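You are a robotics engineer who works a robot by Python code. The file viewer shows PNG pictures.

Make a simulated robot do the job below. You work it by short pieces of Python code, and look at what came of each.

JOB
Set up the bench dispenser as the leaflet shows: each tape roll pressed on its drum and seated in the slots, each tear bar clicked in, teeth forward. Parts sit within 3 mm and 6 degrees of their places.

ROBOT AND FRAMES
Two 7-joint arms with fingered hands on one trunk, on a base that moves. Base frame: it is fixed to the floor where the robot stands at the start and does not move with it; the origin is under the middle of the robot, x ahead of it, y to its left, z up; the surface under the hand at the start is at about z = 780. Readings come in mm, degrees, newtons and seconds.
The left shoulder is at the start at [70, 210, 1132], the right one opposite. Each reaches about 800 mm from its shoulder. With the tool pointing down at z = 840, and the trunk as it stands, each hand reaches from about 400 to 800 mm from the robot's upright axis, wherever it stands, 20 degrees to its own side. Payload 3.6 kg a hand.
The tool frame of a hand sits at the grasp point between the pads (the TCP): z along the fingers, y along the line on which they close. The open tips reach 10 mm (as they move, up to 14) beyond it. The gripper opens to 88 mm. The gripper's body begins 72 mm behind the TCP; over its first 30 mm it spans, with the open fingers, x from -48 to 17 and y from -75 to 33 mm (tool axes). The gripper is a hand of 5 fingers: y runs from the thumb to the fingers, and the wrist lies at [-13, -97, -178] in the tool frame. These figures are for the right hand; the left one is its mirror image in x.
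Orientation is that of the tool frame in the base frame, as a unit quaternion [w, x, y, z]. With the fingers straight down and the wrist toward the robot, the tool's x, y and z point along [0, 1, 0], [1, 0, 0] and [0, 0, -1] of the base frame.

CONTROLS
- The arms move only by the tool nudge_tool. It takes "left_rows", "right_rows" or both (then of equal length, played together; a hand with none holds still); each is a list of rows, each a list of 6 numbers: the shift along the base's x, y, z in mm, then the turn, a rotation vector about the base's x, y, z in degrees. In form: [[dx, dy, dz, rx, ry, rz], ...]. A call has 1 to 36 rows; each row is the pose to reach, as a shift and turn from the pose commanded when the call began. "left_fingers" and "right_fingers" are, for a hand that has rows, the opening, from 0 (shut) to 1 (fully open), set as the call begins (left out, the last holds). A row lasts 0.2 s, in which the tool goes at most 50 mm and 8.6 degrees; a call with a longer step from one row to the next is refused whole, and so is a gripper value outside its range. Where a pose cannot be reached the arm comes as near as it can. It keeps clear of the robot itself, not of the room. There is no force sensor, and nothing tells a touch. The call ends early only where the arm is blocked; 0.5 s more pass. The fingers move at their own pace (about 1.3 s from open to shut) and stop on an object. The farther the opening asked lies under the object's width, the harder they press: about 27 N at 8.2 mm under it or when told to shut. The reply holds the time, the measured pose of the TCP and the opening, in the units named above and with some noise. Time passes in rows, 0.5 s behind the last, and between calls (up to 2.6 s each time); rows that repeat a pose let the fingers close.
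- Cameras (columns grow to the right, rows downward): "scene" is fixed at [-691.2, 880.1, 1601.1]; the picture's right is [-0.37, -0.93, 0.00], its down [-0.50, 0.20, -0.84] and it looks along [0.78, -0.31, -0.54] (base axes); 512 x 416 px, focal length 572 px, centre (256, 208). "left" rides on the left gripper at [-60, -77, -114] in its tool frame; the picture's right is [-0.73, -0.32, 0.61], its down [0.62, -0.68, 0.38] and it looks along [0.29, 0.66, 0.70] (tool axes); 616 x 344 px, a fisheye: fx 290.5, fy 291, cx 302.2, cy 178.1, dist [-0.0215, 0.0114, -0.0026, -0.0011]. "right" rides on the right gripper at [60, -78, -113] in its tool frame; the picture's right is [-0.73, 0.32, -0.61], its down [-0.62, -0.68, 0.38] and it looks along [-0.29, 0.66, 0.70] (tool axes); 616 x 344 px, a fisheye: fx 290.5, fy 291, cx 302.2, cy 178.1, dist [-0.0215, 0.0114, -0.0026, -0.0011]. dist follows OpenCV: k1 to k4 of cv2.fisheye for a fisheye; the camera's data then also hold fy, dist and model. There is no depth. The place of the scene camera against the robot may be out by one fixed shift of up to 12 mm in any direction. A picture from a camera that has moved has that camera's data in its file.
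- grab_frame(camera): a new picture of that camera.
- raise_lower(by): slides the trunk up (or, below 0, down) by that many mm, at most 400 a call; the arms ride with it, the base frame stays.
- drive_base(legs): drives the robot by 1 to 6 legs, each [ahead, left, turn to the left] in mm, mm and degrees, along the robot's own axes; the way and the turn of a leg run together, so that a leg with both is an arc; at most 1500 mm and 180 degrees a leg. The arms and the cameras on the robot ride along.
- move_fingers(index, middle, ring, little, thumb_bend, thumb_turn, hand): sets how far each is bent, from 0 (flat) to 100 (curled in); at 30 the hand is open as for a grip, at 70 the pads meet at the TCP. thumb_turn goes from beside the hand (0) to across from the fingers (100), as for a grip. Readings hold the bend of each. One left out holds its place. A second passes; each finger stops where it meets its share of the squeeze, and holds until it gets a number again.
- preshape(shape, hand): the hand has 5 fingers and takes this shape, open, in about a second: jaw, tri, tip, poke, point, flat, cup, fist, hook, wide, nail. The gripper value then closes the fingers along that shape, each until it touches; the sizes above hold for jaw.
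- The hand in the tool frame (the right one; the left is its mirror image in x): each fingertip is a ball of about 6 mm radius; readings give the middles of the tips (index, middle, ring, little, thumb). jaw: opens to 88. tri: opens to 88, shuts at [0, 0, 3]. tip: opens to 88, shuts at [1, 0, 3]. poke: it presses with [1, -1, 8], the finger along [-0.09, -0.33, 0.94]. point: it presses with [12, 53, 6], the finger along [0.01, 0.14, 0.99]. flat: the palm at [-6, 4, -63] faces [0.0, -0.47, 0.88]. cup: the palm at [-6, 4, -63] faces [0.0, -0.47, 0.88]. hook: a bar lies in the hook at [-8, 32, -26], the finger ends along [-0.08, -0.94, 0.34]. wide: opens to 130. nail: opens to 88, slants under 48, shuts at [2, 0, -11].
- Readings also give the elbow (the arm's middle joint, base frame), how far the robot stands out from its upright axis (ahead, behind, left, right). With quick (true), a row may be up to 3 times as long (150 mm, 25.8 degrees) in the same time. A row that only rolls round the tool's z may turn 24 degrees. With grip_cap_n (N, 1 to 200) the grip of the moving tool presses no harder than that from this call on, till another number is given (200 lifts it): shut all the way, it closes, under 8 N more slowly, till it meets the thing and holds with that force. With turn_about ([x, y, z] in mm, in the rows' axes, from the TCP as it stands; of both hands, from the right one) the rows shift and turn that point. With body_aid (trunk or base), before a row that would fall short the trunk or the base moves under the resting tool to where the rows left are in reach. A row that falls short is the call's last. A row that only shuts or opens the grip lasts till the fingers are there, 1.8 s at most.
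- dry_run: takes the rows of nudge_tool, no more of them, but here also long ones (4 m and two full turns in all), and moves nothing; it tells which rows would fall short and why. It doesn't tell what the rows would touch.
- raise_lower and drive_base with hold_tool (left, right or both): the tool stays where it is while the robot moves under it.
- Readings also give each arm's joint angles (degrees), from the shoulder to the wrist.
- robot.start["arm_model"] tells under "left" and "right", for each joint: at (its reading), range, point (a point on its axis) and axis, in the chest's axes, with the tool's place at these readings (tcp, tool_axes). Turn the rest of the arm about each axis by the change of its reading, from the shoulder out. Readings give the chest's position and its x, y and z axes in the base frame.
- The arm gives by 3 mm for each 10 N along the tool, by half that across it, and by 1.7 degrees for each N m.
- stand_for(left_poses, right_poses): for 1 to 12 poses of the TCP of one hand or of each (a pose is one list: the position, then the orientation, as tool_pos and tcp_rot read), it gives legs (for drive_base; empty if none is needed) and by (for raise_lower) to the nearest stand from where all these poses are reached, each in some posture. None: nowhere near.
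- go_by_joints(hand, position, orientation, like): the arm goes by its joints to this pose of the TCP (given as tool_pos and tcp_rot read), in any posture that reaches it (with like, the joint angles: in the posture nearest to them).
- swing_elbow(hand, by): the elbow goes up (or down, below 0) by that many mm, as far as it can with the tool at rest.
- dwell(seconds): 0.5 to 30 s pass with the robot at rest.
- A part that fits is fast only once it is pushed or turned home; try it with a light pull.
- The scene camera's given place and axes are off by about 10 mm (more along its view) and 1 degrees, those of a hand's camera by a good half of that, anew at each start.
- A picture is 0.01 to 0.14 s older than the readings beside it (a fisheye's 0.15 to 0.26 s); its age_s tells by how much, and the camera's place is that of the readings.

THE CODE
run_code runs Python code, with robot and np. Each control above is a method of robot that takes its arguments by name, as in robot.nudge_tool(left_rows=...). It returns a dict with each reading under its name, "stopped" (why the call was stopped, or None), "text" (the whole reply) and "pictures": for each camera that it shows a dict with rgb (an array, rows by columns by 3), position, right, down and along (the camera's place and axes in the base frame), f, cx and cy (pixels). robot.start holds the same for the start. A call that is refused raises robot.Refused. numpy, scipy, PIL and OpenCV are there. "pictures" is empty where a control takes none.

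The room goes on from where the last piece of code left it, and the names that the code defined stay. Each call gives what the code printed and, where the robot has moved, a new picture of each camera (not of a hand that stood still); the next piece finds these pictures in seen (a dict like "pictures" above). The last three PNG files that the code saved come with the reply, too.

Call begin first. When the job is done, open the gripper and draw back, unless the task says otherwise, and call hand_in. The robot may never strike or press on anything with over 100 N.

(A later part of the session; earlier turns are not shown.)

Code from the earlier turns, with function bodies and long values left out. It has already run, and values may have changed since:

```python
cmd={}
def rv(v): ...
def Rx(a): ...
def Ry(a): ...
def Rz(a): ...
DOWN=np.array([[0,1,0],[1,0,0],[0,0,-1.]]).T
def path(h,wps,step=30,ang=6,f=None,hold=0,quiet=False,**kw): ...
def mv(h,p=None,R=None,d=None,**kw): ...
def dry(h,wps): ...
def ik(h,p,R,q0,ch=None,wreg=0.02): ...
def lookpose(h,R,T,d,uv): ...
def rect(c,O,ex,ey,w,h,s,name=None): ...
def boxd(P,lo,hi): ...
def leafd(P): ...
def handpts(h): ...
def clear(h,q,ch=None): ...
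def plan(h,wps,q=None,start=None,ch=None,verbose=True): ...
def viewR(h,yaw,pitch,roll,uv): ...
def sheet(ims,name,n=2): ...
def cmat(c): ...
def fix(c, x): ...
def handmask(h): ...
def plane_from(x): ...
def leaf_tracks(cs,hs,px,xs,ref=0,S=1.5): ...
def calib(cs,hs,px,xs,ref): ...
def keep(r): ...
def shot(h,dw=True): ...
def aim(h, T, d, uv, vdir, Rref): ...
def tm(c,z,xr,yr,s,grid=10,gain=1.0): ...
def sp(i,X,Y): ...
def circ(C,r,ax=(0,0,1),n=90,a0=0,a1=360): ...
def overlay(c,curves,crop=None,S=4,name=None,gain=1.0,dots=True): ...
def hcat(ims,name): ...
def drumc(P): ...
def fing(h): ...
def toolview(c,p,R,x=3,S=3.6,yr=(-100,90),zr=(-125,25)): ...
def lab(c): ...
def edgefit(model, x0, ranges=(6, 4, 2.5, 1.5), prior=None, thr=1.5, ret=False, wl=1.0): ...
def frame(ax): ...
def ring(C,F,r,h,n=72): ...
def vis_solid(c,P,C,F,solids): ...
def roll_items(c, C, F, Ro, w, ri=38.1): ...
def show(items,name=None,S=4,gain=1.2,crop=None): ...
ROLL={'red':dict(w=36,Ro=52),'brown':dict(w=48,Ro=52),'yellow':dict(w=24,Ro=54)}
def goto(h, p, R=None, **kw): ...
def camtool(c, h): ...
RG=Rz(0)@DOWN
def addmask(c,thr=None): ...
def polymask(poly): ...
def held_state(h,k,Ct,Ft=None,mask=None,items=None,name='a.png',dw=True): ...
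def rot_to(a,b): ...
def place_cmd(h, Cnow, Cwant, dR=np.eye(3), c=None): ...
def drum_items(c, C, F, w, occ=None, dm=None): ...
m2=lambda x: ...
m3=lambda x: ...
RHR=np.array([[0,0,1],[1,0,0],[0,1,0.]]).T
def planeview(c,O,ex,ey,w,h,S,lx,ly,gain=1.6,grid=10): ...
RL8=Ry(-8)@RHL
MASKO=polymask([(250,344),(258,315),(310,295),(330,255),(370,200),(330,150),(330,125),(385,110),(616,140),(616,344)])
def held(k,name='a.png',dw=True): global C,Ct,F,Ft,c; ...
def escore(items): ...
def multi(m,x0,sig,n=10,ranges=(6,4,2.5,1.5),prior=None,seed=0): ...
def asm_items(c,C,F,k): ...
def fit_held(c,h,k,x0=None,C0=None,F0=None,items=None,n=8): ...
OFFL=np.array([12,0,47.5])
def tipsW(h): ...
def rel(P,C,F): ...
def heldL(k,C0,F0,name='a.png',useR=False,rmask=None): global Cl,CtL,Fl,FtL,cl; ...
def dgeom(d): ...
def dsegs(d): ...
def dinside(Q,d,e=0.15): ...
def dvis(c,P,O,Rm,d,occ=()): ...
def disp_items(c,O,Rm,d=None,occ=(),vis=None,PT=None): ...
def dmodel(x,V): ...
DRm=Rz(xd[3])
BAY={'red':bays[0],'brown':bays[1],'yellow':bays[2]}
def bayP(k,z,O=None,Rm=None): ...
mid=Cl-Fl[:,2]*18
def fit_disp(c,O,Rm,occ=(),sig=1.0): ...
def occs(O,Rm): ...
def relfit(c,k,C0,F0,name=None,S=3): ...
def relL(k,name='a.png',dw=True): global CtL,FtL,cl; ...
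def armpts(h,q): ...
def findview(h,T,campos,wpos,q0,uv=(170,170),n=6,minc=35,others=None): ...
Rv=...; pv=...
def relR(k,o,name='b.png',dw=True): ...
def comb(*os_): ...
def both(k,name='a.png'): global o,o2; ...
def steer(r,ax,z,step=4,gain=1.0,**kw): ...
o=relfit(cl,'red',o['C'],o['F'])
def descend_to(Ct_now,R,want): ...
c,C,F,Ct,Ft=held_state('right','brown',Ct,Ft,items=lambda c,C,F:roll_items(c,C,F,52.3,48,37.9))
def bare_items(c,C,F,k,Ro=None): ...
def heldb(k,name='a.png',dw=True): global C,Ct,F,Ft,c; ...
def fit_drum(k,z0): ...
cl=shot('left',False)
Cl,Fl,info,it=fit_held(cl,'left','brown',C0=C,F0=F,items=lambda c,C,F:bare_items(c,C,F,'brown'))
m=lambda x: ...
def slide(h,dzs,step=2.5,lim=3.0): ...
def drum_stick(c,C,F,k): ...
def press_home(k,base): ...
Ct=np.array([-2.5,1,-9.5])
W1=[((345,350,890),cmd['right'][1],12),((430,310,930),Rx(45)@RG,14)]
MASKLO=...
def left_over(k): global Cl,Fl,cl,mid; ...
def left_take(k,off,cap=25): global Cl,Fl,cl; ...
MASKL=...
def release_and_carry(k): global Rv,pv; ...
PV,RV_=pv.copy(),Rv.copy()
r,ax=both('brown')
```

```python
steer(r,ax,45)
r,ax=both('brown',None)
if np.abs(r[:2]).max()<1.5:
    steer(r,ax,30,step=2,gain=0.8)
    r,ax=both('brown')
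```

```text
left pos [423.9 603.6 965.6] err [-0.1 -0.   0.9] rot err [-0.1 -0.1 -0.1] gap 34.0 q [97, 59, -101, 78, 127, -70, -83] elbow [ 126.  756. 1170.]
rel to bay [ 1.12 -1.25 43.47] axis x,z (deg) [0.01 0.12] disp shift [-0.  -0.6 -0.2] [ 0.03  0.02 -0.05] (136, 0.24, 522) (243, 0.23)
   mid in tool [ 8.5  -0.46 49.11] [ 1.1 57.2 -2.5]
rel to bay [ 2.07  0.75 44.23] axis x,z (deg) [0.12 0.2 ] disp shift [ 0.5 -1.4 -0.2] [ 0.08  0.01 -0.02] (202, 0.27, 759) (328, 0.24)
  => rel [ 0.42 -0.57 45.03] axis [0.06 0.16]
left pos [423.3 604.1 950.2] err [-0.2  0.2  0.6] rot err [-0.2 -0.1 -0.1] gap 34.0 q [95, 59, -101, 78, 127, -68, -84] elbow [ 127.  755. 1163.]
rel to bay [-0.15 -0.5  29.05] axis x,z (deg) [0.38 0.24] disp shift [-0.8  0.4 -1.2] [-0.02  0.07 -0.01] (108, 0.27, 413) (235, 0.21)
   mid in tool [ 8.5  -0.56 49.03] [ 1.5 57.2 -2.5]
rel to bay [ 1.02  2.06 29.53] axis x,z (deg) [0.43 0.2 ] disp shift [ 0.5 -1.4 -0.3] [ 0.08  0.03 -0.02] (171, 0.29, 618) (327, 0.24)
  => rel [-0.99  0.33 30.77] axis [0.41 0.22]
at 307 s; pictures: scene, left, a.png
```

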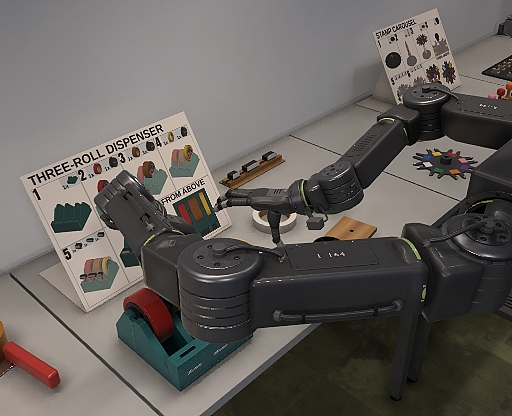

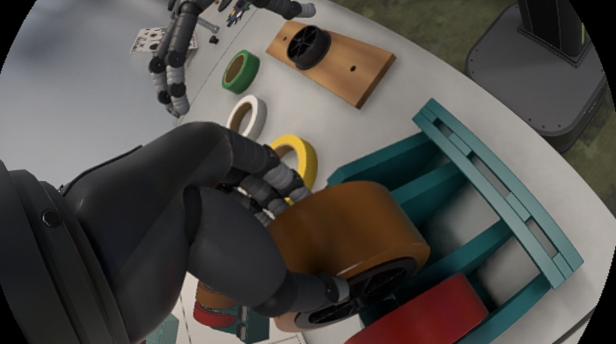

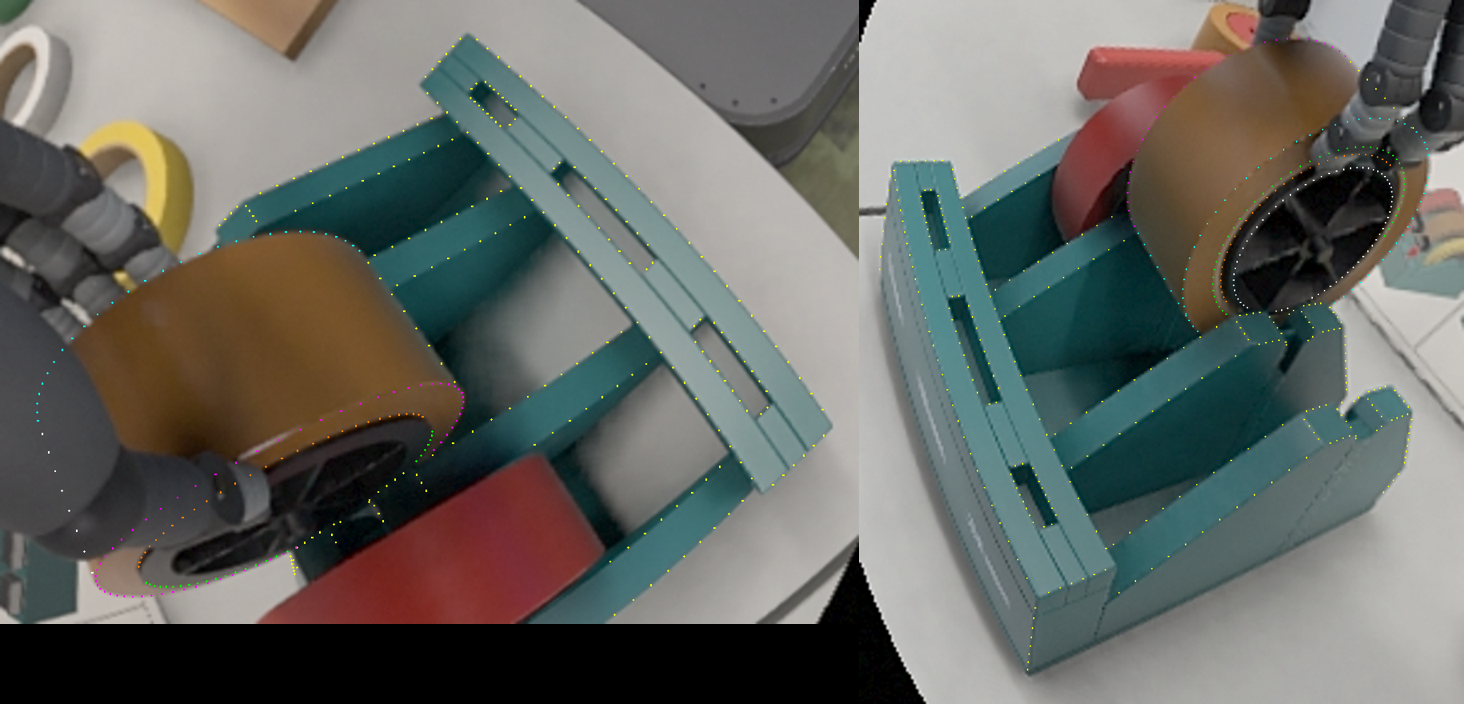

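```python
steer(r,ax,4,step=3.5,gain=0.6)
r,ax=both('brown',None)
if abs(r[2]-4)<1.8 and np.abs(r[:2]).max()<1.5:
    steer(r,ax,-11,step=2,gain=0.6)
    r,ax=both('brown',None)
    if abs(r[2]+11)<1.8:
        steer(r,ax,-18,step=2,gain=0.5)
        r,ax=both('brown')
```

```text
left pos [423.9 604.2 922.9] err [-0.2  0.5  0. ] rot err [-0.3 -0.1  0.1] gap 33.0 q [91, 58, -101, 77, 127, -65, -86] elbow [ 128.  757. 1157.]
rel to bay [ 2.08 -0.84  3.53] axis x,z (deg) [1.45 0.33] disp shift [ 0.5 -0.4 -0. ] [-0.   -0.07 -0.07] (97, 0.22, 358) (235, 0.24)
   mid in tool [ 9.92 -0.89 48.77] [ 2.6 57.2 -2.4]
rel to bay [3.08 1.42 3.28] axis x,z (deg) [ 1.59 -0.21] disp shift [ 0.4 -1.4 -0.1] [0.05 0.02 0.  ] (132, 0.34, 453) (323, 0.25)
  => rel [ 1.37 -0.17  4.72] axis [1.52 0.06]
left pos [422.9 603.9 907.2] err [-0.4 -0.2  0.1] rot err [-0.   0.1  0.3] gap 33.0 q [89, 57, -101, 76, 126, -65, -88] elbow [ 131.  752. 1149.]
rel to bay [  0.6   -0.31 -13.31] axis x,z (deg) [-0.59 -0.38] disp shift [-0.   0.2 -0.8] [ 0.1  -0.03  0.08] (78, 0.22, 276) (221, 0.24)
   mid in tool [ 9.29 -0.68 49.45] [ 1.4 57.2 -2.2]
rel to bay [  1.94   2.06 -12.92] axis x,z (deg) [-0.04  0.23] disp shift [ 0.4 -1.4 -0.2] [0.02 0.02 0.02] (101, 0.31, 362) (326, 0.22)
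  => rel [ -0.08   0.49 -11.49] axis [-0.31 -0.08]
left pos [423.9 604.8 900.5] err [ 0.5  1.  -0.1] rot err [0.  0.1 0.1] gap 32.3 q [88, 57, -101, 76, 126, -64, -88] elbow [ 132.  749. 1145.]
rel to bay [  0.41  -0.67 -20.06] axis x,z (deg) [-1.23 -0.89] disp shift [ 0.1  1.2 -1. ] [ 0.09 -0.04 -0.02] (70, 0.28, 229) (218, 0.24)
   mid in tool [ 9.03 -0.81 49.39] [ 0.6 57.3 -1.8]
rel to bay [  1.82   1.76 -20.11] axis x,z (deg) [-0.81  0.19] disp shift [ 0.3 -1.4 -0.2] [ 0.04 -0.    0.01] (95, 0.24, 319) (325, 0.24)
  => rel [ -0.22   0.08 -18.46] axis [-1.02 -0.35]
at 314 s; pictures: scene, left, a.png
```

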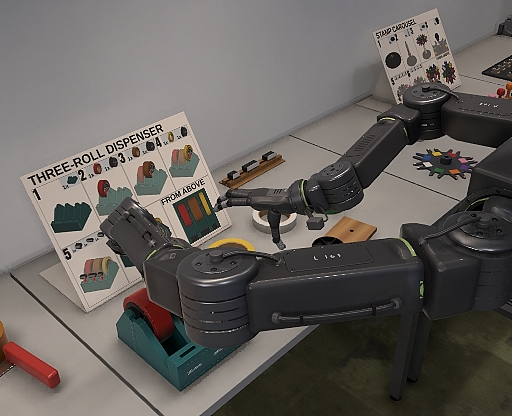

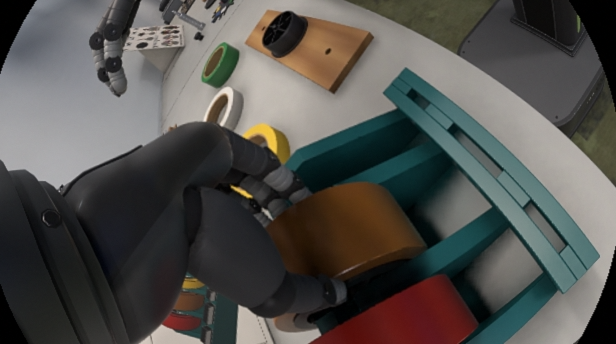

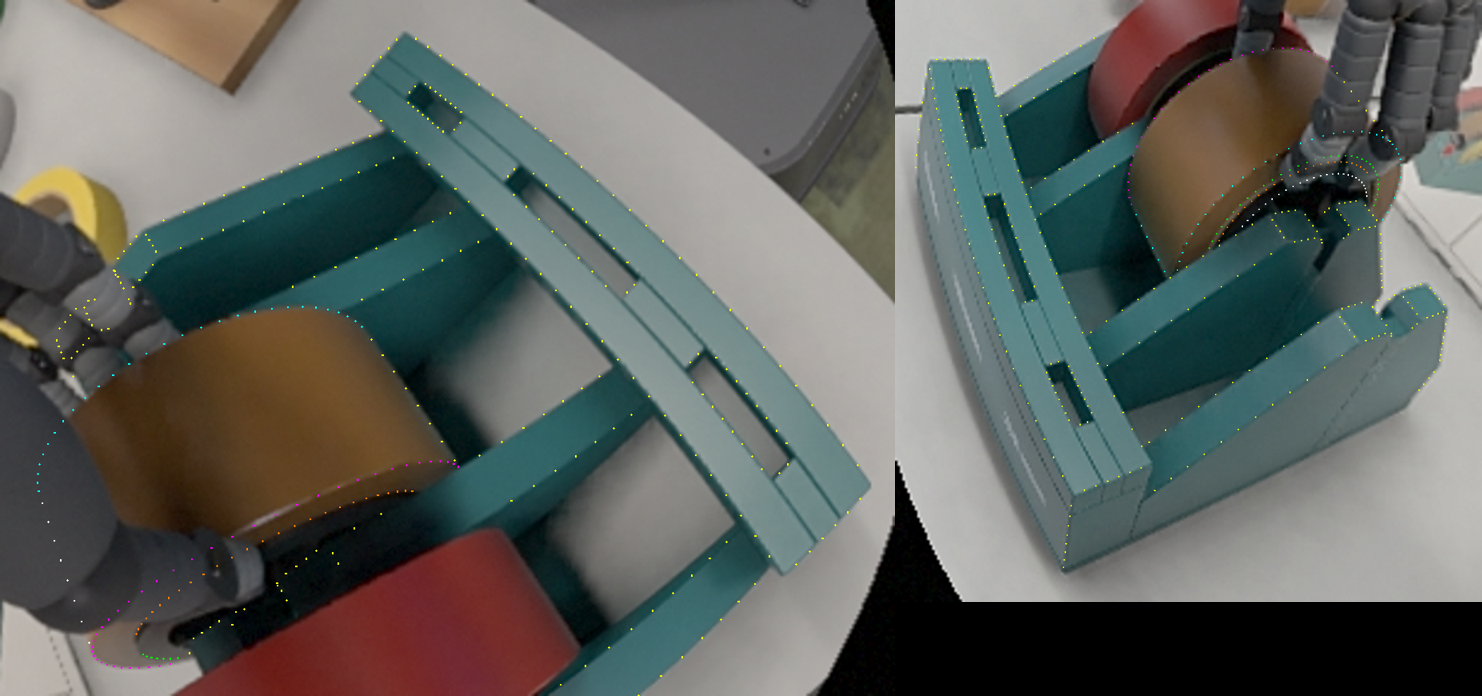

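```python
mv('left',d=(0,0,-3),step=1.5); mv('left',d=(0,0,-3),step=1.5,hold=1)
r,ax=both('brown',None)
mv('left',d=(0,0,4),step=2)
mv('left',d=(0,-0.5,0),f=51/88,hold=3); fing('left')
mv('left',d=(0,0,18),step=4)
mv('left',d=(0,0,42),step=14)
cl=shot('left'); cl['mask']=MASKL
o=relfit(cl,'brown',o['C'],o['F']); cr=shot('right',False); cr['mask']=MASKO; o2=relfit(cr,'brown',o['C'],o['F']); comb(o,o2)
hcat([o['im'],o2['im']],'a.png'); placed=['red','brown']
```

```text
left pos [423.2 602.3 899.4] err [-0.2 -1.5  1.8] rot err [-0.2  0.1  0.2] gap 32.2 q [88, 57, -101, 75, 127, -64, -88] elbow [ 130.  748. 1146.]
left pos [423.  604.1 898.9] err [-0.4  0.3  4.3] rot err [-0.2 -0.1  0.1] gap 32.2 q [88, 57, -101, 75, 127, -64, -89] elbow [ 132.  752. 1144.]
rel to bay [  0.57  -0.85 -21.59] axis x,z (deg) [-1.14 -0.02] disp shift [ 0.8  1.  -0.4] [ 0.08 -0.05 -0.04] (67, 0.25, 233) (215, 0.24)
   mid in tool [ 9.75 -0.79 48.65] [ 0.9 57.2 -2.5]
rel to bay [  1.69   1.77 -21.65] axis x,z (deg) [-0.73  0.17] disp shift [ 0.3 -0.6 -0.4] [-0.01  0.14  0.06] (89, 0.25, 292) (325, 0.25)
  => rel [ -0.28   0.03 -19.89] axis [-0.93  0.08]
left pos [423.2 603.5 899.5] err [-0.2 -0.3  0.9] rot err [-0.2  0.1  0.1] gap 32.7 q [88, 57, -101, 76, 126, -64, -88] elbow [ 132.  752. 1146.]
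left pos [423.5 604.1 899.1] err [0.2 0.8 0.5] rot err [-0.  -0.  -0.1] gap 52.9 q [88, 57, -101, 76, 126, -64, -88] elbow [ 130.  750. 1147.]
left gap 52.9 bend [47.0, 46.0, 47.0, 46.0, 44.0, 99.0] tips [[-5.6, 31.7, 2.6], [9.7, 32.3, 4.0], [22.7, 32.6, -0.1], [35.9, 34.2, -9.4], [0.2, -32.8, 3.2]]
left pos [424.2 604.3 915.6] err [ 0.8  1.  -1. ] rot err [-0.  -0.  -0.1] gap 49.4 q [90, 58, -100, 77, 126, -66, -87] elbow [ 130.  754. 1151.]
left pos [425.  602.5 958.2] err [ 1.7 -0.8 -0.4] rot err [-0.  -0.  -0.1] gap 49.4 q [93, 58, -98, 77, 125, -71, -83] elbow [ 127.  757. 1164.]
rel to bay [  0.21  -1.51 -21.88] axis x,z (deg) [0.28 0.21] disp shift [-1.3 -0.5  0.2] [ 0.01 -0.03 -0.19] (115, 0.24, 429) (287, 0.24)
rel to bay [  1.52   1.05 -21.54] axis x,z (deg) [0.6  0.63] disp shift [ 0.9 -0.8 -0.5] [ 0.11  0.07 -0.04] (154, 0.29, 556) (326, 0.24)
  => rel [ -0.5   -0.71 -19.76] axis [0.44 0.42]
at 322 s; pictures: scene, left, a.png
```

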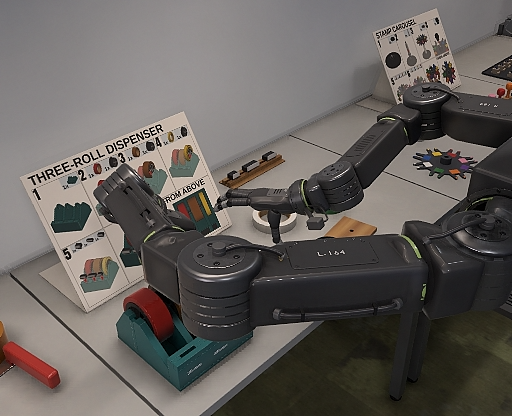

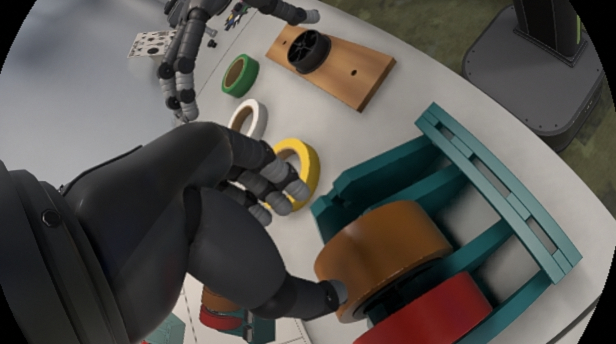

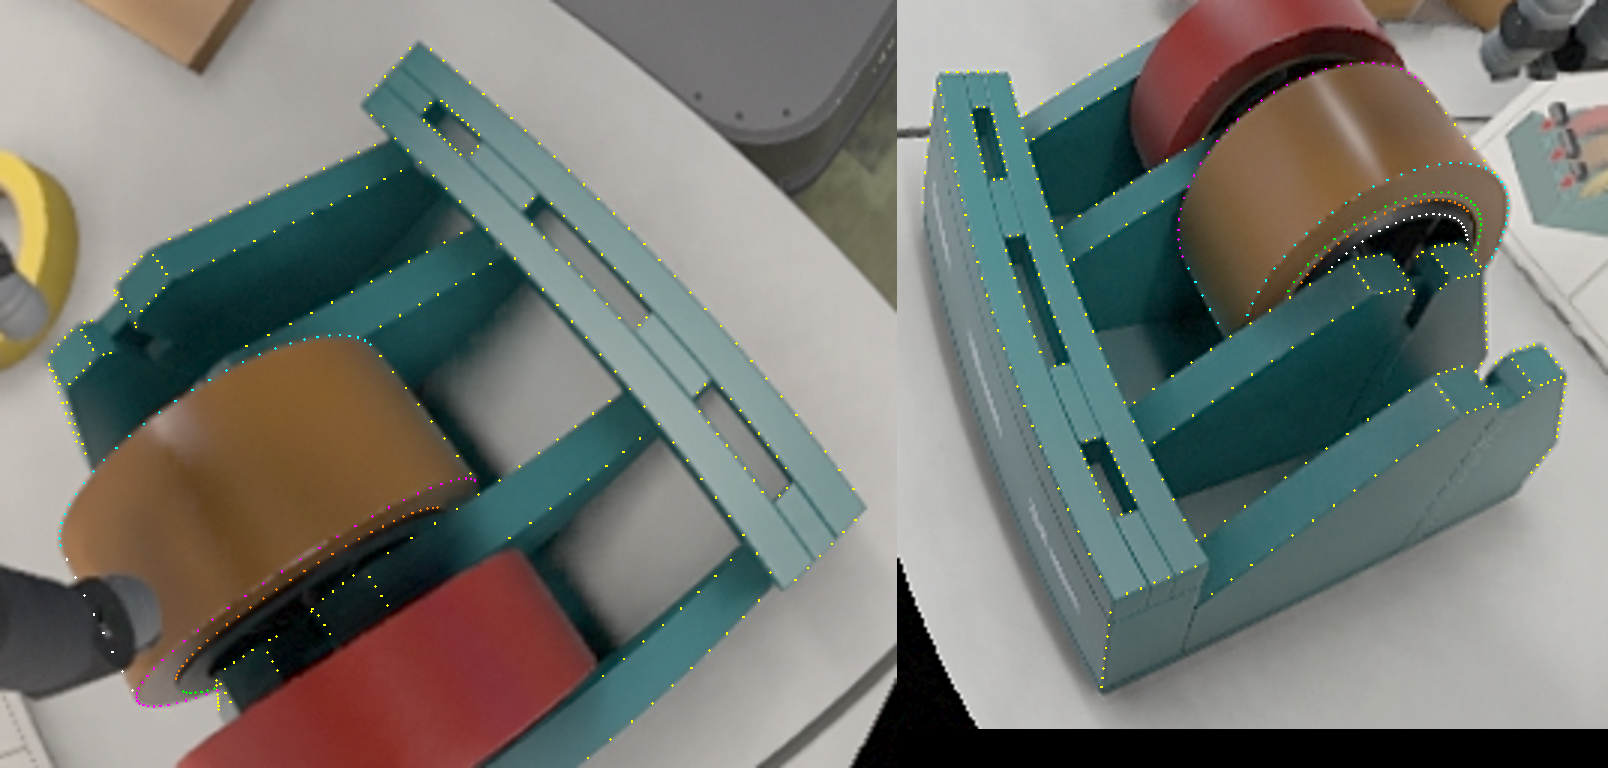

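```python
mv('left',(410,600,1075),RL8,f=56/88)
RGy=Rz(25)@DOWN
Cy=np.array([519.,384.,804.]); pg=Cy-RGy@np.array([-2.5,2,-10.])
wv=[((450,380,940),Rz(25)@Ry(-10)@DOWN),(pg+[0,0,45],RGy)]
plan('right',wv+[(pg,RGy)]); dry('right',wv+[(pg,RGy)])
mv('right',*wv[0]); goto('right',*wv[1],step=20)
c=shot('right'); c['mask']=MASKO
m=lambda x: bare_items(c,Cy+x[:3],rv([x[3],x[4],0]),'yellow',x[5]); x,info=multi(m,[0,0,0,0,0,54.5],np.array([2,2,2,1,1,.5])); print(x,info)
show(m(x),'a.png',S=3.5); C=Cy+x[:3]; ROLL['yellow']['Ro']=float(x[5])
p,R=camtool(c,'right'); print('in tool',R.T@(C-p))
```

```text
left pos [ 411.2  599.9 1074.8] err [ 1.2 -0.1 -0.2] rot err [-0.3  0.1 -0.1] gap 58.4 q [107, 60, -98, 79, 130, -80, -74] elbow [ 116.  758. 1208.]
[450. 380. 940.] q [  96.   12. -108.   91. -132.   51. -104.] err 0.0 {}
[516. 385. 839.] q [  81.   -2. -104.   51. -114.   43. -137.] err 0.0 {'table': 48, 'drums': 10, 'rolls2': 22, 'leaflet': 47}
[516. 385. 794.] q [  75.   -5. -105.   43. -115.   38. -140.] err 0.0 {'table': 4, 'drums': 18, 'rolls2': -10, 'leaflet': 26}
every row is in reach
right fingertips at the last pose, as now bent (base frame): [[351.0, 620.0, 808.0], [362.0, 612.0, 808.0], [373.0, 603.0, 811.0], [380.0, 589.0, 828.0], [263.0, 510.0, 810.0]]
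right pos [449.1 378.9 942.8] err [-0.9 -1.1  2.8] rot err [-0.5 -0.3 -0.1] gap 129.5 q [92, 14, -102, 92, -134, 56, -108] elbow [ 245.   41. 1160.]
right pos [516.2 386.1 839.2] err [-0.9 -0.4  3. ] rot err [-0.5 -0.2  0.2] gap 129.5 q [81, -1, -104, 52, -115, 43, -137] elbow [ 242.  126. 1100.]
[ 0.05  0.98 -1.31 -0.01 -0.38 54.97] (254, 0.26, 1065)
in tool [-0.92  1.7  36.17]
at 327 s; pictures: scene, right, left, a.png
```

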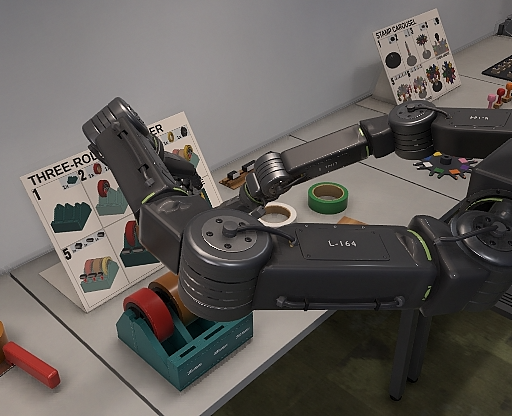

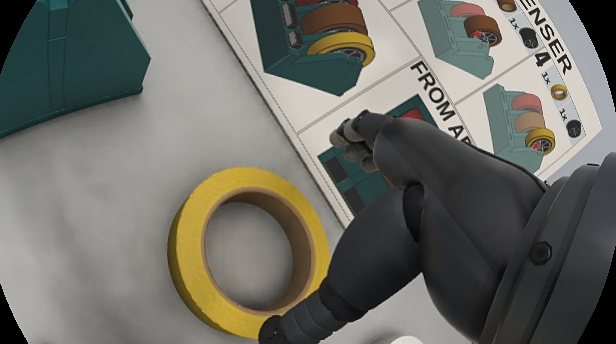

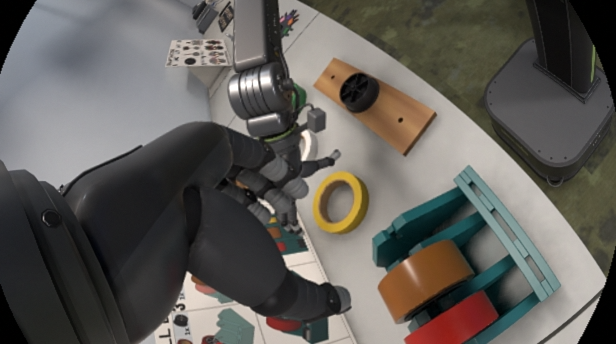

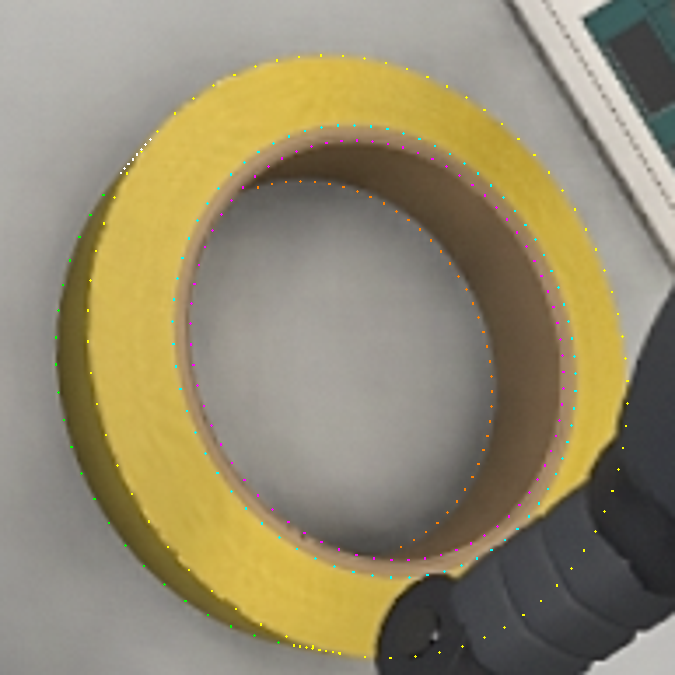

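```python
ROLL['yellow']['Ro']=54.7
descend_to(R.T@(C-p),R,(-2.5,2.5,-10))
mv('right',d=(0,0,0),f=0.0,hold=4,grip_cap_n=18)
Ct=np.array([-2.5,1.5,-9.]); Ft=RGy.T@np.eye(3); heldb('yellow',None,False)
mv('right',d=(0,0,16),step=4)
heldb('yellow')
```

```text
right pos [515.4 387.7 793.4] err [-0.4  0.5  3.4] rot err [-0.5 -0.2  0.2] gap 129.5 q [72, -4, -99, 44, -121, 41, -141] elbow [ 228.  136. 1064.]
right pos [515.7 386.2 793.1] err [-0.1 -1.   3.1] rot err [-0.2 -0.4  0.2] gap 105.3 q [72, -4, -98, 44, -121, 41, -141] elbow [ 231.  137. 1068.]
roll top [517.46 384.86 803.46] axis [-0.9 -0.3 57.3] in tool [-2.8   0.52 -9.86] [ -0.3  -0.8 -57.3] (144, 0.36, 587)
right gap 105.3 bend [24.0, 25.0, 26.0, 28.0, 0.0, 99.0] tips [[4.8, 58.9, -3.9], [-9.5, 57.4, -1.9], [-23.0, 56.4, -2.6], [-37.0, 50.0, -18.4], [1.1, -59.2, -4.4]]
right pos [515.2 387.7 808.3] err [-0.6  0.5  2.3] rot err [-0.4 -0.1  0.2] gap 103.9 q [74, -2, -98, 48, -121, 43, -140] elbow [ 235.  135. 1075.]
roll top [518.23 383.91 817.59] axis [-1.1  1.6 57.3] in tool [-2.78  0.51 -9.49] [  1.4  -0.5 -57.3] (142, 0.26, 554)
right gap 104.1 bend [24.0, 25.0, 26.0, 28.0, 0.0, 99.0] tips [[6.1, 58.9, -2.7], [-8.4, 58.1, -0.2], [-23.7, 56.9, -2.2], [-37.0, 50.0, -18.4], [0.4, -59.7, -4.1]]
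at 333 s; pictures: scene, right, a.png
```

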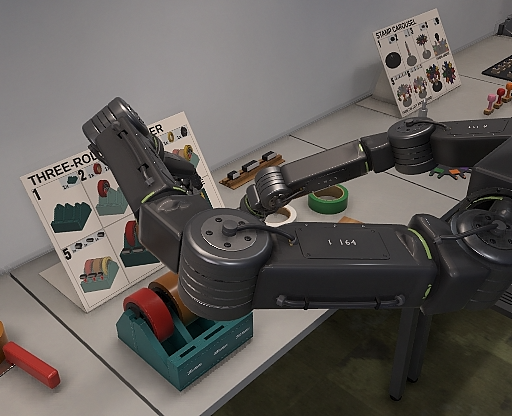

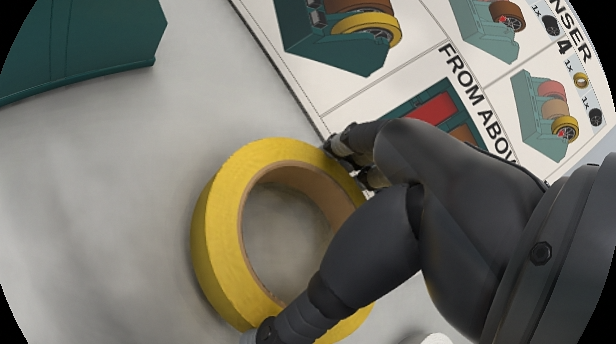

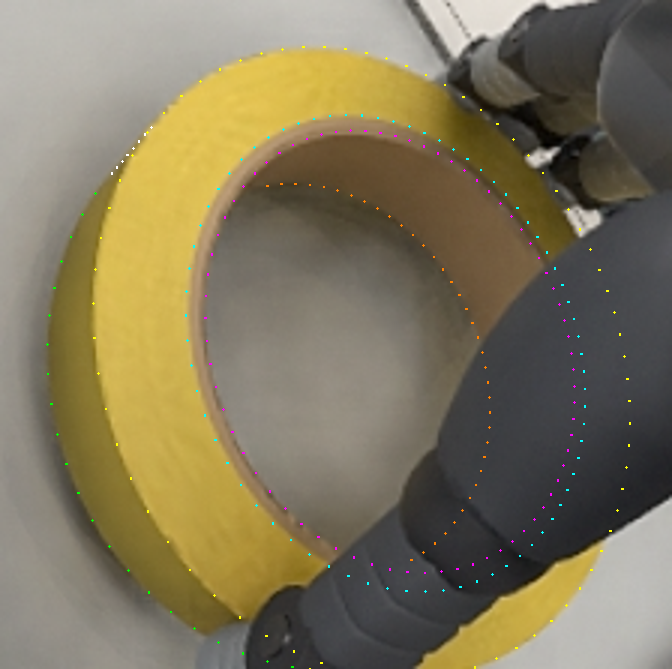

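```python
dR=rot_to(F[:,2],(0,0,1))
p1,R1_=place_cmd('right',C,(505,378,870),dR,c); p2,R2_=place_cmd('right',C,(359,235,863),Rz(-20)@dR,c)
plan('right',[(p1,R1_),(p2,R2_),(p2-[0,0,55],R2_)])
path('right',[(p1,R1_,14),(p2,R2_,20)])
heldb('yellow',None)
xd_=fit_drum('yellow',819.5)
```

```text
[502. 382. 859.] q [  83.    3. -103.   59. -115.   45. -134.] err 0.0 {'drums': 7, 'rolls2': 42}
[357. 239. 852.] q [  93.   31. -119.  116. -141.   64.  -79.] err 0.0 {'drums': -8, 'rolls2': 37}
[357. 239. 797.] q [  83.   30. -118.  110. -149.   62.  -79.] err 0.0 {'table': 6, 'drums': -16, 'rolls2': 34}
right pos [355.6 238.9 854.3] err [-1.8 -0.2  2.8] rot err [-0.5 -0.1 -0.1] gap 104.2 q [83, 35, -106, 117, -144, 71, -88] elbow [ 208.  -62. 1117.]
roll top [356.61 236.22 862.29] axis [-0.1 -2.  57.3] in tool [-2.69  0.01 -9.27] [ -0.7  -0.8 -57.3] (154, 0.38, 706)
right gap 103.9 bend [25.0, 25.0, 26.0, 28.0, 0.0, 98.0] tips [[5.3, 57.9, -2.5], [-8.4, 58.1, -0.2], [-23.1, 54.9, -2.4], [-37.0, 50.0, -18.4], [1.0, -60.5, -4.2]]
drum [358.08 235.55 819.52] (22, 0.01) roll bottom [356.67 237.05 838.3 ]
at 337 s; pictures: scene, right, a.png
```

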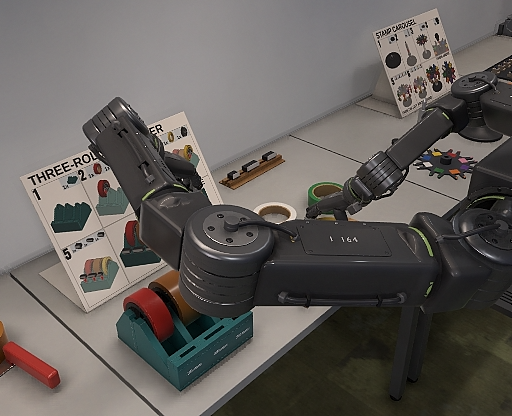

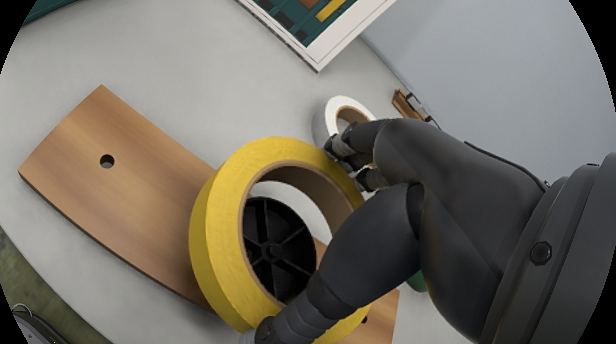

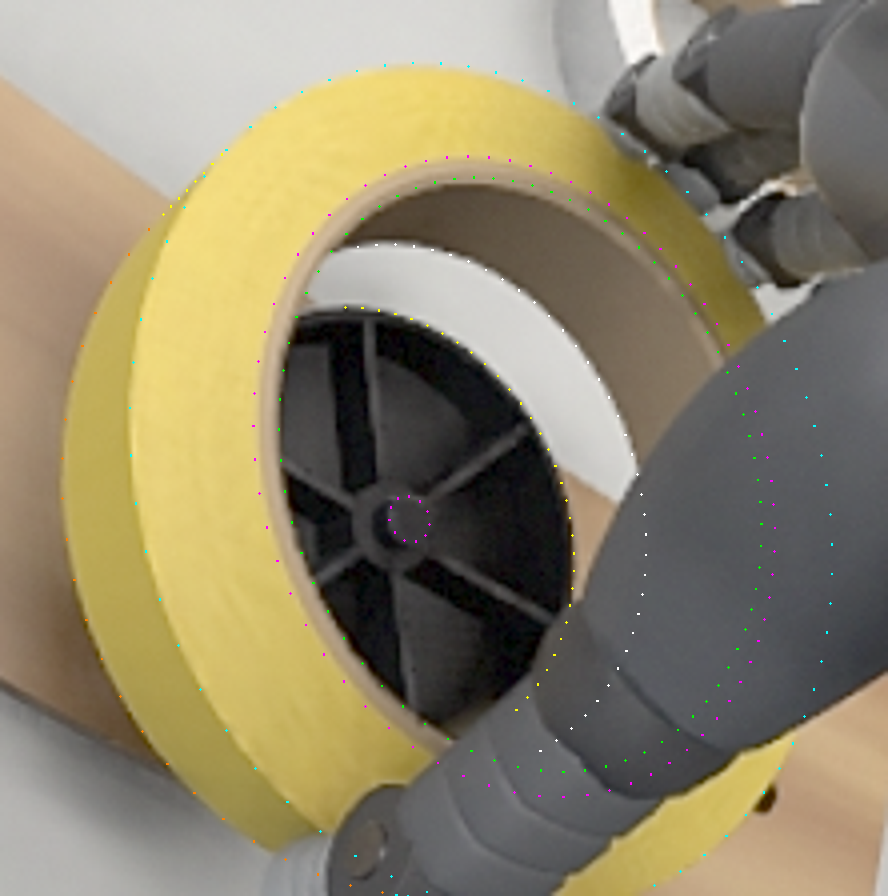

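```python
dR=rot_to(F[:,2]+np.array([0,0,0.25]),(0,0,1)); B=C-F[:,2]*24
p1,R1_=place_cmd('right',B,(xd_[0],xd_[1],837),dR,c)
path('right',[(p1,R1_),(p1-[0,0,14],R1_)],step=5)
heldb('yellow',None); xd_=fit_drum('yellow',819.5)
```

```text
right pos [357.6 237.2 837.9] err [-1.2 -0.7  1.7] rot err [-0.5  0.1 -0.2] gap 103.3 q [84, 32, -111, 115, -144, 69, -85] elbow [ 214.  -53. 1122.]
roll top [358.13 234.36 847.29] axis [-0.1  0.5 57.3] in tool [-2.84  0.1  -8.93] [  0.2  -0.7 -57.3] (150, 0.37, 673)
right gap 103.3 bend [25.0, 25.0, 26.0, 28.0, 0.0, 98.0] tips [[5.3, 57.9, -2.5], [-8.4, 58.1, -0.2], [-23.1, 54.9, -2.4], [-37.0, 50.0, -18.4], [0.9, -58.8, -3.4]]
drum [357.91 234.35 819.51] (19, 0.02) roll bottom [358.16 234.16 823.29]
at 338 s; pictures: scene, right, a.png
```

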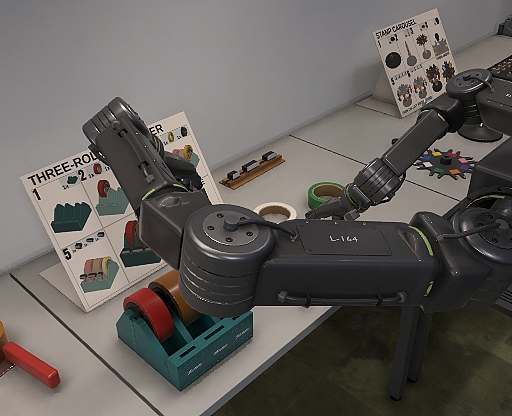

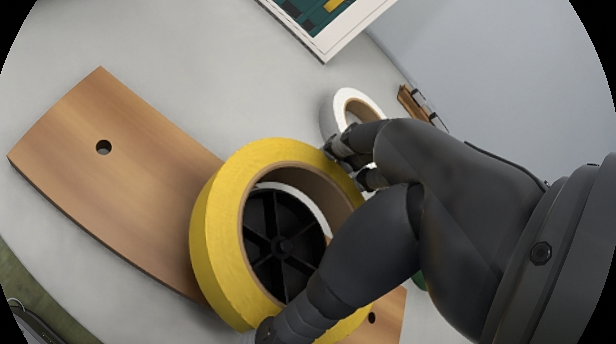

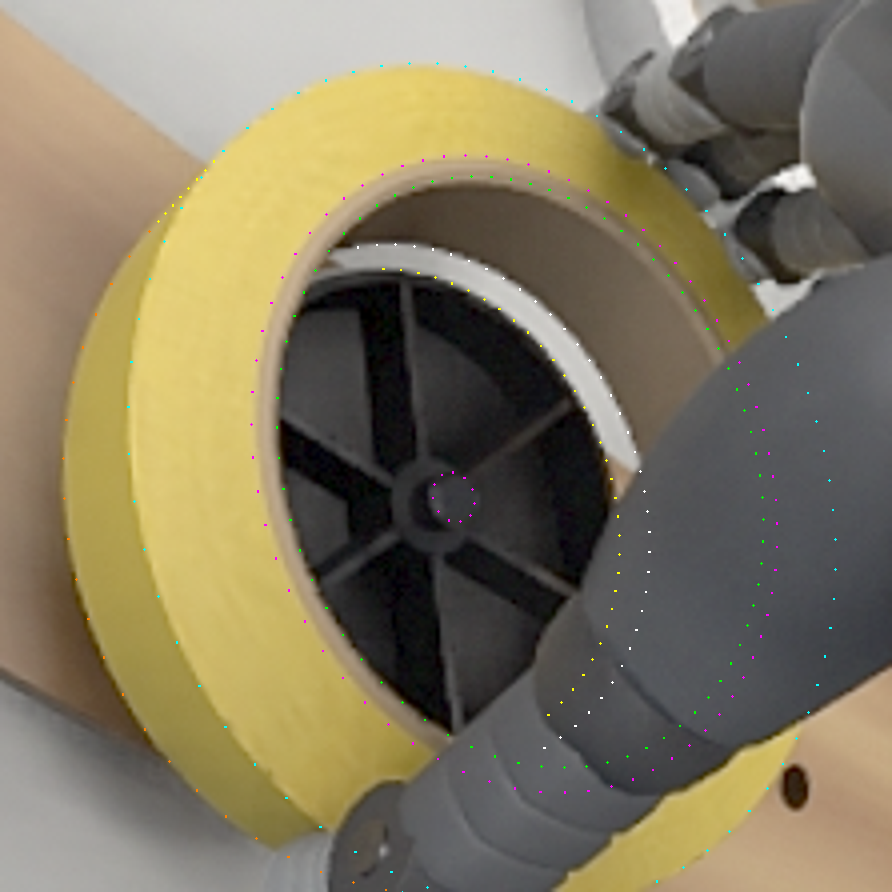

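```python
if slide('right',[-7,-7,-8,-6],step=2.5):
    press_home('yellow',2.3)
```

```text
right pos [357.7 237.3 830.8] err [-1.1 -0.6  1.6] rot err [-0.4  0.  -0.2] gap 103.3 q [84, 32, -112, 114, -145, 69, -85] elbow [ 211.  -51. 1120.]
right pos [357.4 238.1 825.6] err [-1.4  0.2  3.4] rot err [-0.4  0.  -0.2] gap 103.3 q [83, 32, -112, 114, -146, 68, -84] elbow [ 216.  -52. 1116.]
right pos [358.1 237.4 817.1] err [-0.7 -0.5  2.9] rot err [-0.5  0.1 -0.2] gap 103.3 q [82, 32, -112, 112, -147, 68, -84] elbow [ 216.  -48. 1110.]
right pos [356.6 237.  810.9] err [-2.2 -1.   2.7] rot err [-0.5  0.1 -0.2] gap 103.4 q [81, 31, -112, 112, -148, 67, -84] elbow [ 211.  -49. 1108.]
right pos [357.5 237.1 808.9] err [-1.3 -0.8  3.7] rot err [-0.4  0.  -0.2] gap 102.5 q [81, 31, -112, 112, -148, 67, -84] elbow [ 212.  -49. 1109.]
right pos [358.4 238.3 808.4] err [-0.4  0.4  6.2] rot err [-0.6 -0.5 -0.2] gap 102.5 q [81, 31, -113, 112, -149, 67, -84] elbow [ 212.  -48. 1104.]
right pos [358.4 238.4 808. ] err [-0.3  0.5  8.8] rot err [-0.5 -0.7  0.1] gap 102.5 q [81, 31, -113, 111, -149, 67, -84] elbow [ 212.  -48. 1104.]
right pos [356.2 237.4 807.3] err [-2.6 -0.6 11.1] rot err [-0.4 -0.4  0.3] gap 104.3 q [80, 31, -113, 111, -149, 67, -84] elbow [ 213.  -49. 1105.]
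right pos [355.8 237.5 807.1] err [-2.9 -0.4 13.9] rot err [-0.3 -0.3  0.3] gap 104.3 q [80, 31, -113, 111, -149, 67, -84] elbow [ 213.  -49. 1105.]
roll top [357.7  234.64 817.13] axis [ 0.3 -0.  57.3] in tool [ -3.19   0.69 -10.13] [ -0.1  -0.1 -57.3] (133, 0.22, 553)
right gap 104.3 bend [24.0, 25.0, 26.0, 28.0, 2.0, 98.0] tips [[5.0, 59.3, -2.7], [-9.7, 58.3, -1.8], [-24.3, 55.0, -1.6], [-37.0, 50.0, -18.4], [0.9, -58.7, -2.4]]
stick [2.12] (25, 0.07, 92)
right pos [357.5 238.2 813.2] err [-1.3  0.3  3.4] rot err [-0.5  0.1 -0. ] gap 101.6 q [81, 32, -112, 112, -148, 68, -84] elbow [ 210.  -48. 1107.]
roll top [359.25 234.54 819.98] axis [ 0.3  2.  57.3] in tool [-2.61  0.9  -8.22] [  1.8  -0.3 -57.3] (138, 0.23, 584)
right gap 103.8 bend [24.0, 25.0, 26.0, 28.0, 4.0, 98.0] tips [[6.0, 58.8, -3.1], [-9.5, 57.8, -2.1], [-24.0, 54.7, -1.5], [-37.0, 50.0, -18.4], [1.3, -58.9, -3.3]]
stick [2.12] (31, 0.01, 102)
at 349 s; pictures: scene, right, a.png
```

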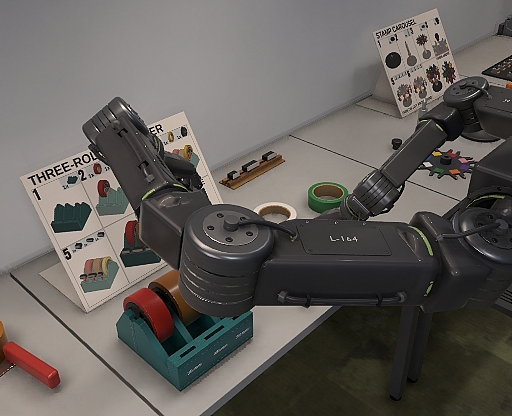

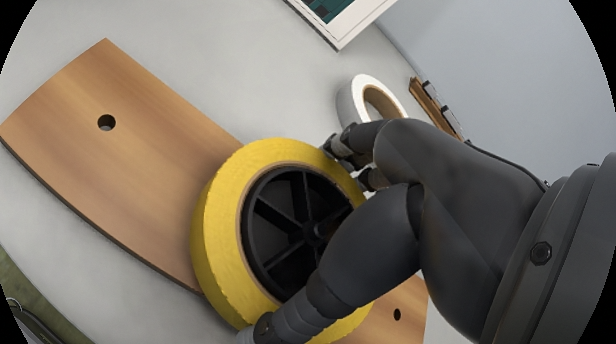

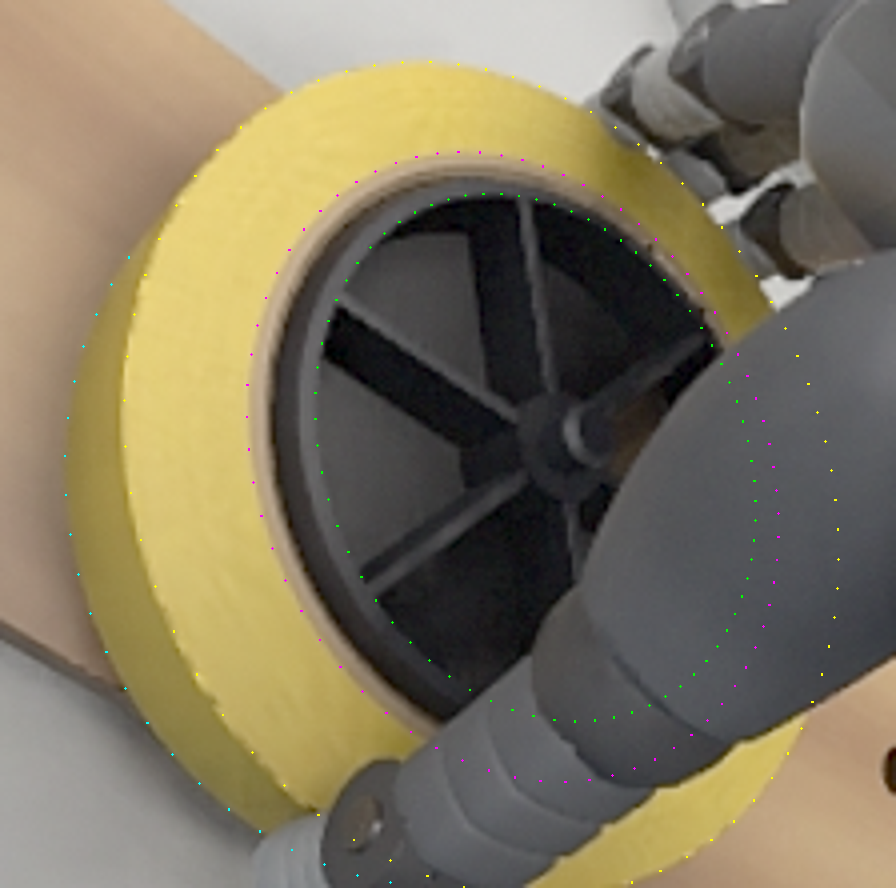

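```python
mv('right',d=(-0.7,0,-3.5),step=2,hold=1)
mv('right',d=(0,0,0),f=1.0,hold=3,quiet=True)
mv('right',d=(-1.5,0,-2.5),step=3,quiet=True)
mv('right',d=(0,0,0),f=0.0,hold=4,grip_cap_n=18)
Ct=np.array([-2.5,1,-9.5]); held('yellow',None,False)
mv('right',d=(0,0,15),step=3.5)
held('yellow',None); x,info,it=drum_stick(c,C,F,'yellow'); print('stick',x,info)
show(asm_items(c,C,F,'yellow')[:3]+it,'a.png',S=3.5,gain=1.7);
```

```text
right pos [355.8 237.1 809.1] err [-2.3 -0.8  2.8] rot err [-0.4 -0.  -0. ] gap 103.8 q [81, 32, -112, 112, -148, 67, -84] elbow [ 212.  -47. 1105.]
right pos [355.9 238.3 808.6] err [-0.7  0.4  4.8] rot err [-0.5 -0.2 -0.1] gap 103.9 q [81, 31, -113, 112, -149, 67, -84] elbow [ 215.  -45. 1105.]
roll top [357.23 233.82 816.65] axis [ 0.3 -0.1 57.3] in tool [-3.45  0.57 -9.25] [ -0.2  -0.3 -57.3] (137, 0.24, 565)
right gap 103.9 bend [24.0, 25.0, 26.0, 30.0, 0.0, 98.0] tips [[5.0, 59.7, -3.6], [-9.2, 58.9, -1.2], [-22.6, 55.8, -2.1], [-36.2, 49.3, -17.4], [1.4, -58.9, -3.7]]
right pos [355.5 238.1 822.4] err [-1.   0.2  3.6] rot err [-0.4  0.2 -0.1] gap 101.8 q [82, 32, -112, 114, -147, 68, -84] elbow [ 213.  -51. 1111.]
roll top [357.8  234.26 829.77] axis [ 1.   1.8 57.3] in tool [-3.44 -0.2  -8.47] [  1.5   0.3 -57.3] (141, 0.22, 621)
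right gap 101.8 bend [24.0, 25.0, 26.0, 30.0, 0.0, 98.0] tips [[5.0, 57.8, -2.6], [-8.7, 58.3, 0.6], [-23.4, 55.2, -2.7], [-36.2, 49.3, -17.4], [0.1, -59.7, -3.6]]
stick [2.03] (31, 0.01, 108)
at 356 s; pictures: scene, right, a.png
```

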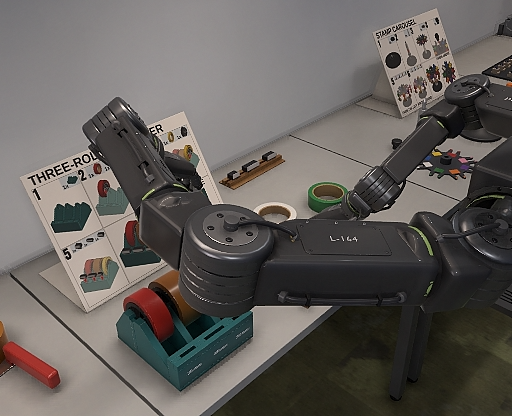

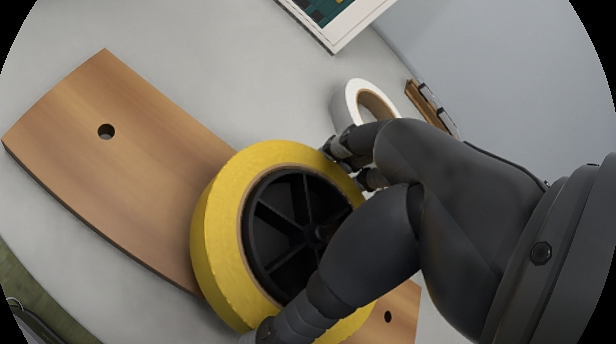

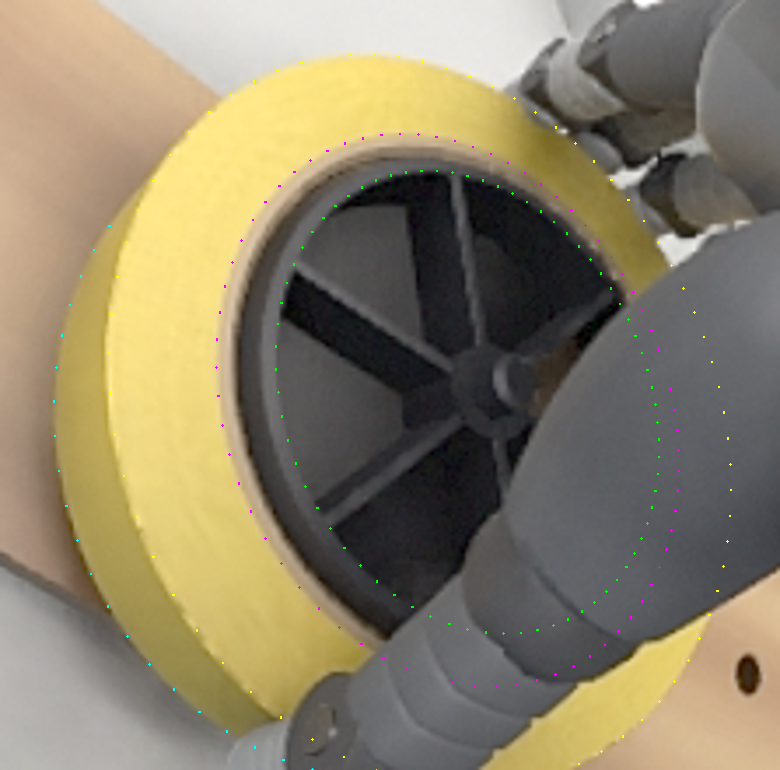

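```python
W1=[((362,240,875),cmd['right'][1],12),((435,280,925),Rx(45)@RG,14)]
path('right',W1,ang=4); held('yellow',None)
assert Ct[2]<-4.5
path('right',[((440,366,950),RHR,14)],ang=4); held('yellow',None)
OFFL=np.array([11,0,50.])
left_over('yellow')
```

```text
right pos [433.6 279.  926.9] err [-1.4 -1.   1.9] rot err [-0.5  0.3  0.1] gap 101.8 q [79, 43, -96, 105, -137, 30, -78] elbow [ 182.  -97. 1110.]
roll top [434.08 270.94 931.31] axis [  0.5 -39.7  41.3] in tool [-3.52 -0.65 -8.06] [  0.6   0.2 -57.3] (142, 0.24, 598)
right gap 101.8 bend [25.0, 25.0, 27.0, 30.0, 0.0, 97.0] tips [[3.6, 58.4, -3.0], [-9.1, 56.6, -0.1], [-23.5, 53.6, -1.4], [-36.2, 49.3, -17.4], [1.3, -60.2, -4.4]]
right pos [438.8 364.3 951.7] err [-1.2 -1.7  1.7] rot err [-0.8  0.4  0. ] gap 101.8 q [44, 28, -65, 91, -148, 0, -71] elbow [150. -35. 963.]
roll top [438.89 357.69 948.09] axis [  0.6 -57.3   1.6] in tool [-3.53 -0.87 -7.85] [  0.9   0.4 -57.3] (138, 0.25, 571)
right gap 101.8 bend [25.0, 25.0, 27.0, 30.0, 0.0, 97.0] tips [[4.6, 56.3, -1.8], [-9.1, 56.6, -0.1], [-23.5, 53.6, -1.4], [-36.2, 49.3, -17.4], [1.3, -60.2, -4.4]]
left pos [ 419.1  369.4 1044.6] err [-0.7 -1.3  1.1] rot err [-0.1  0.1 -0.1] gap 58.4 q [107, 37, -102, 88, 125, -56, -50] elbow [ 197.  672. 1225.]
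roll top [439.27 356.95 948.67] axis [ -0.1 -57.3   1.6] in tool [-3.48 -0.47 -8.17] [  2.9   0.3 -57.2] (127, 0.17, 526)
right gap 102.4 bend [25.0, 25.0, 27.0, 30.0, 0.0, 97.0] tips [[5.3, 58.9, -2.9], [-9.1, 56.6, -0.1], [-23.1, 53.9, -2.5], [-36.2, 49.3, -17.4], [1.1, -59.5, -3.6]]
[437.52 355.7  947.66] [ -0.5  -57.26   2.2 ] (125, 0.21, 577)
mid in left tool [ 4.11  1.74 99.39]
at 368 s; pictures: scene, right, left, a.png
```

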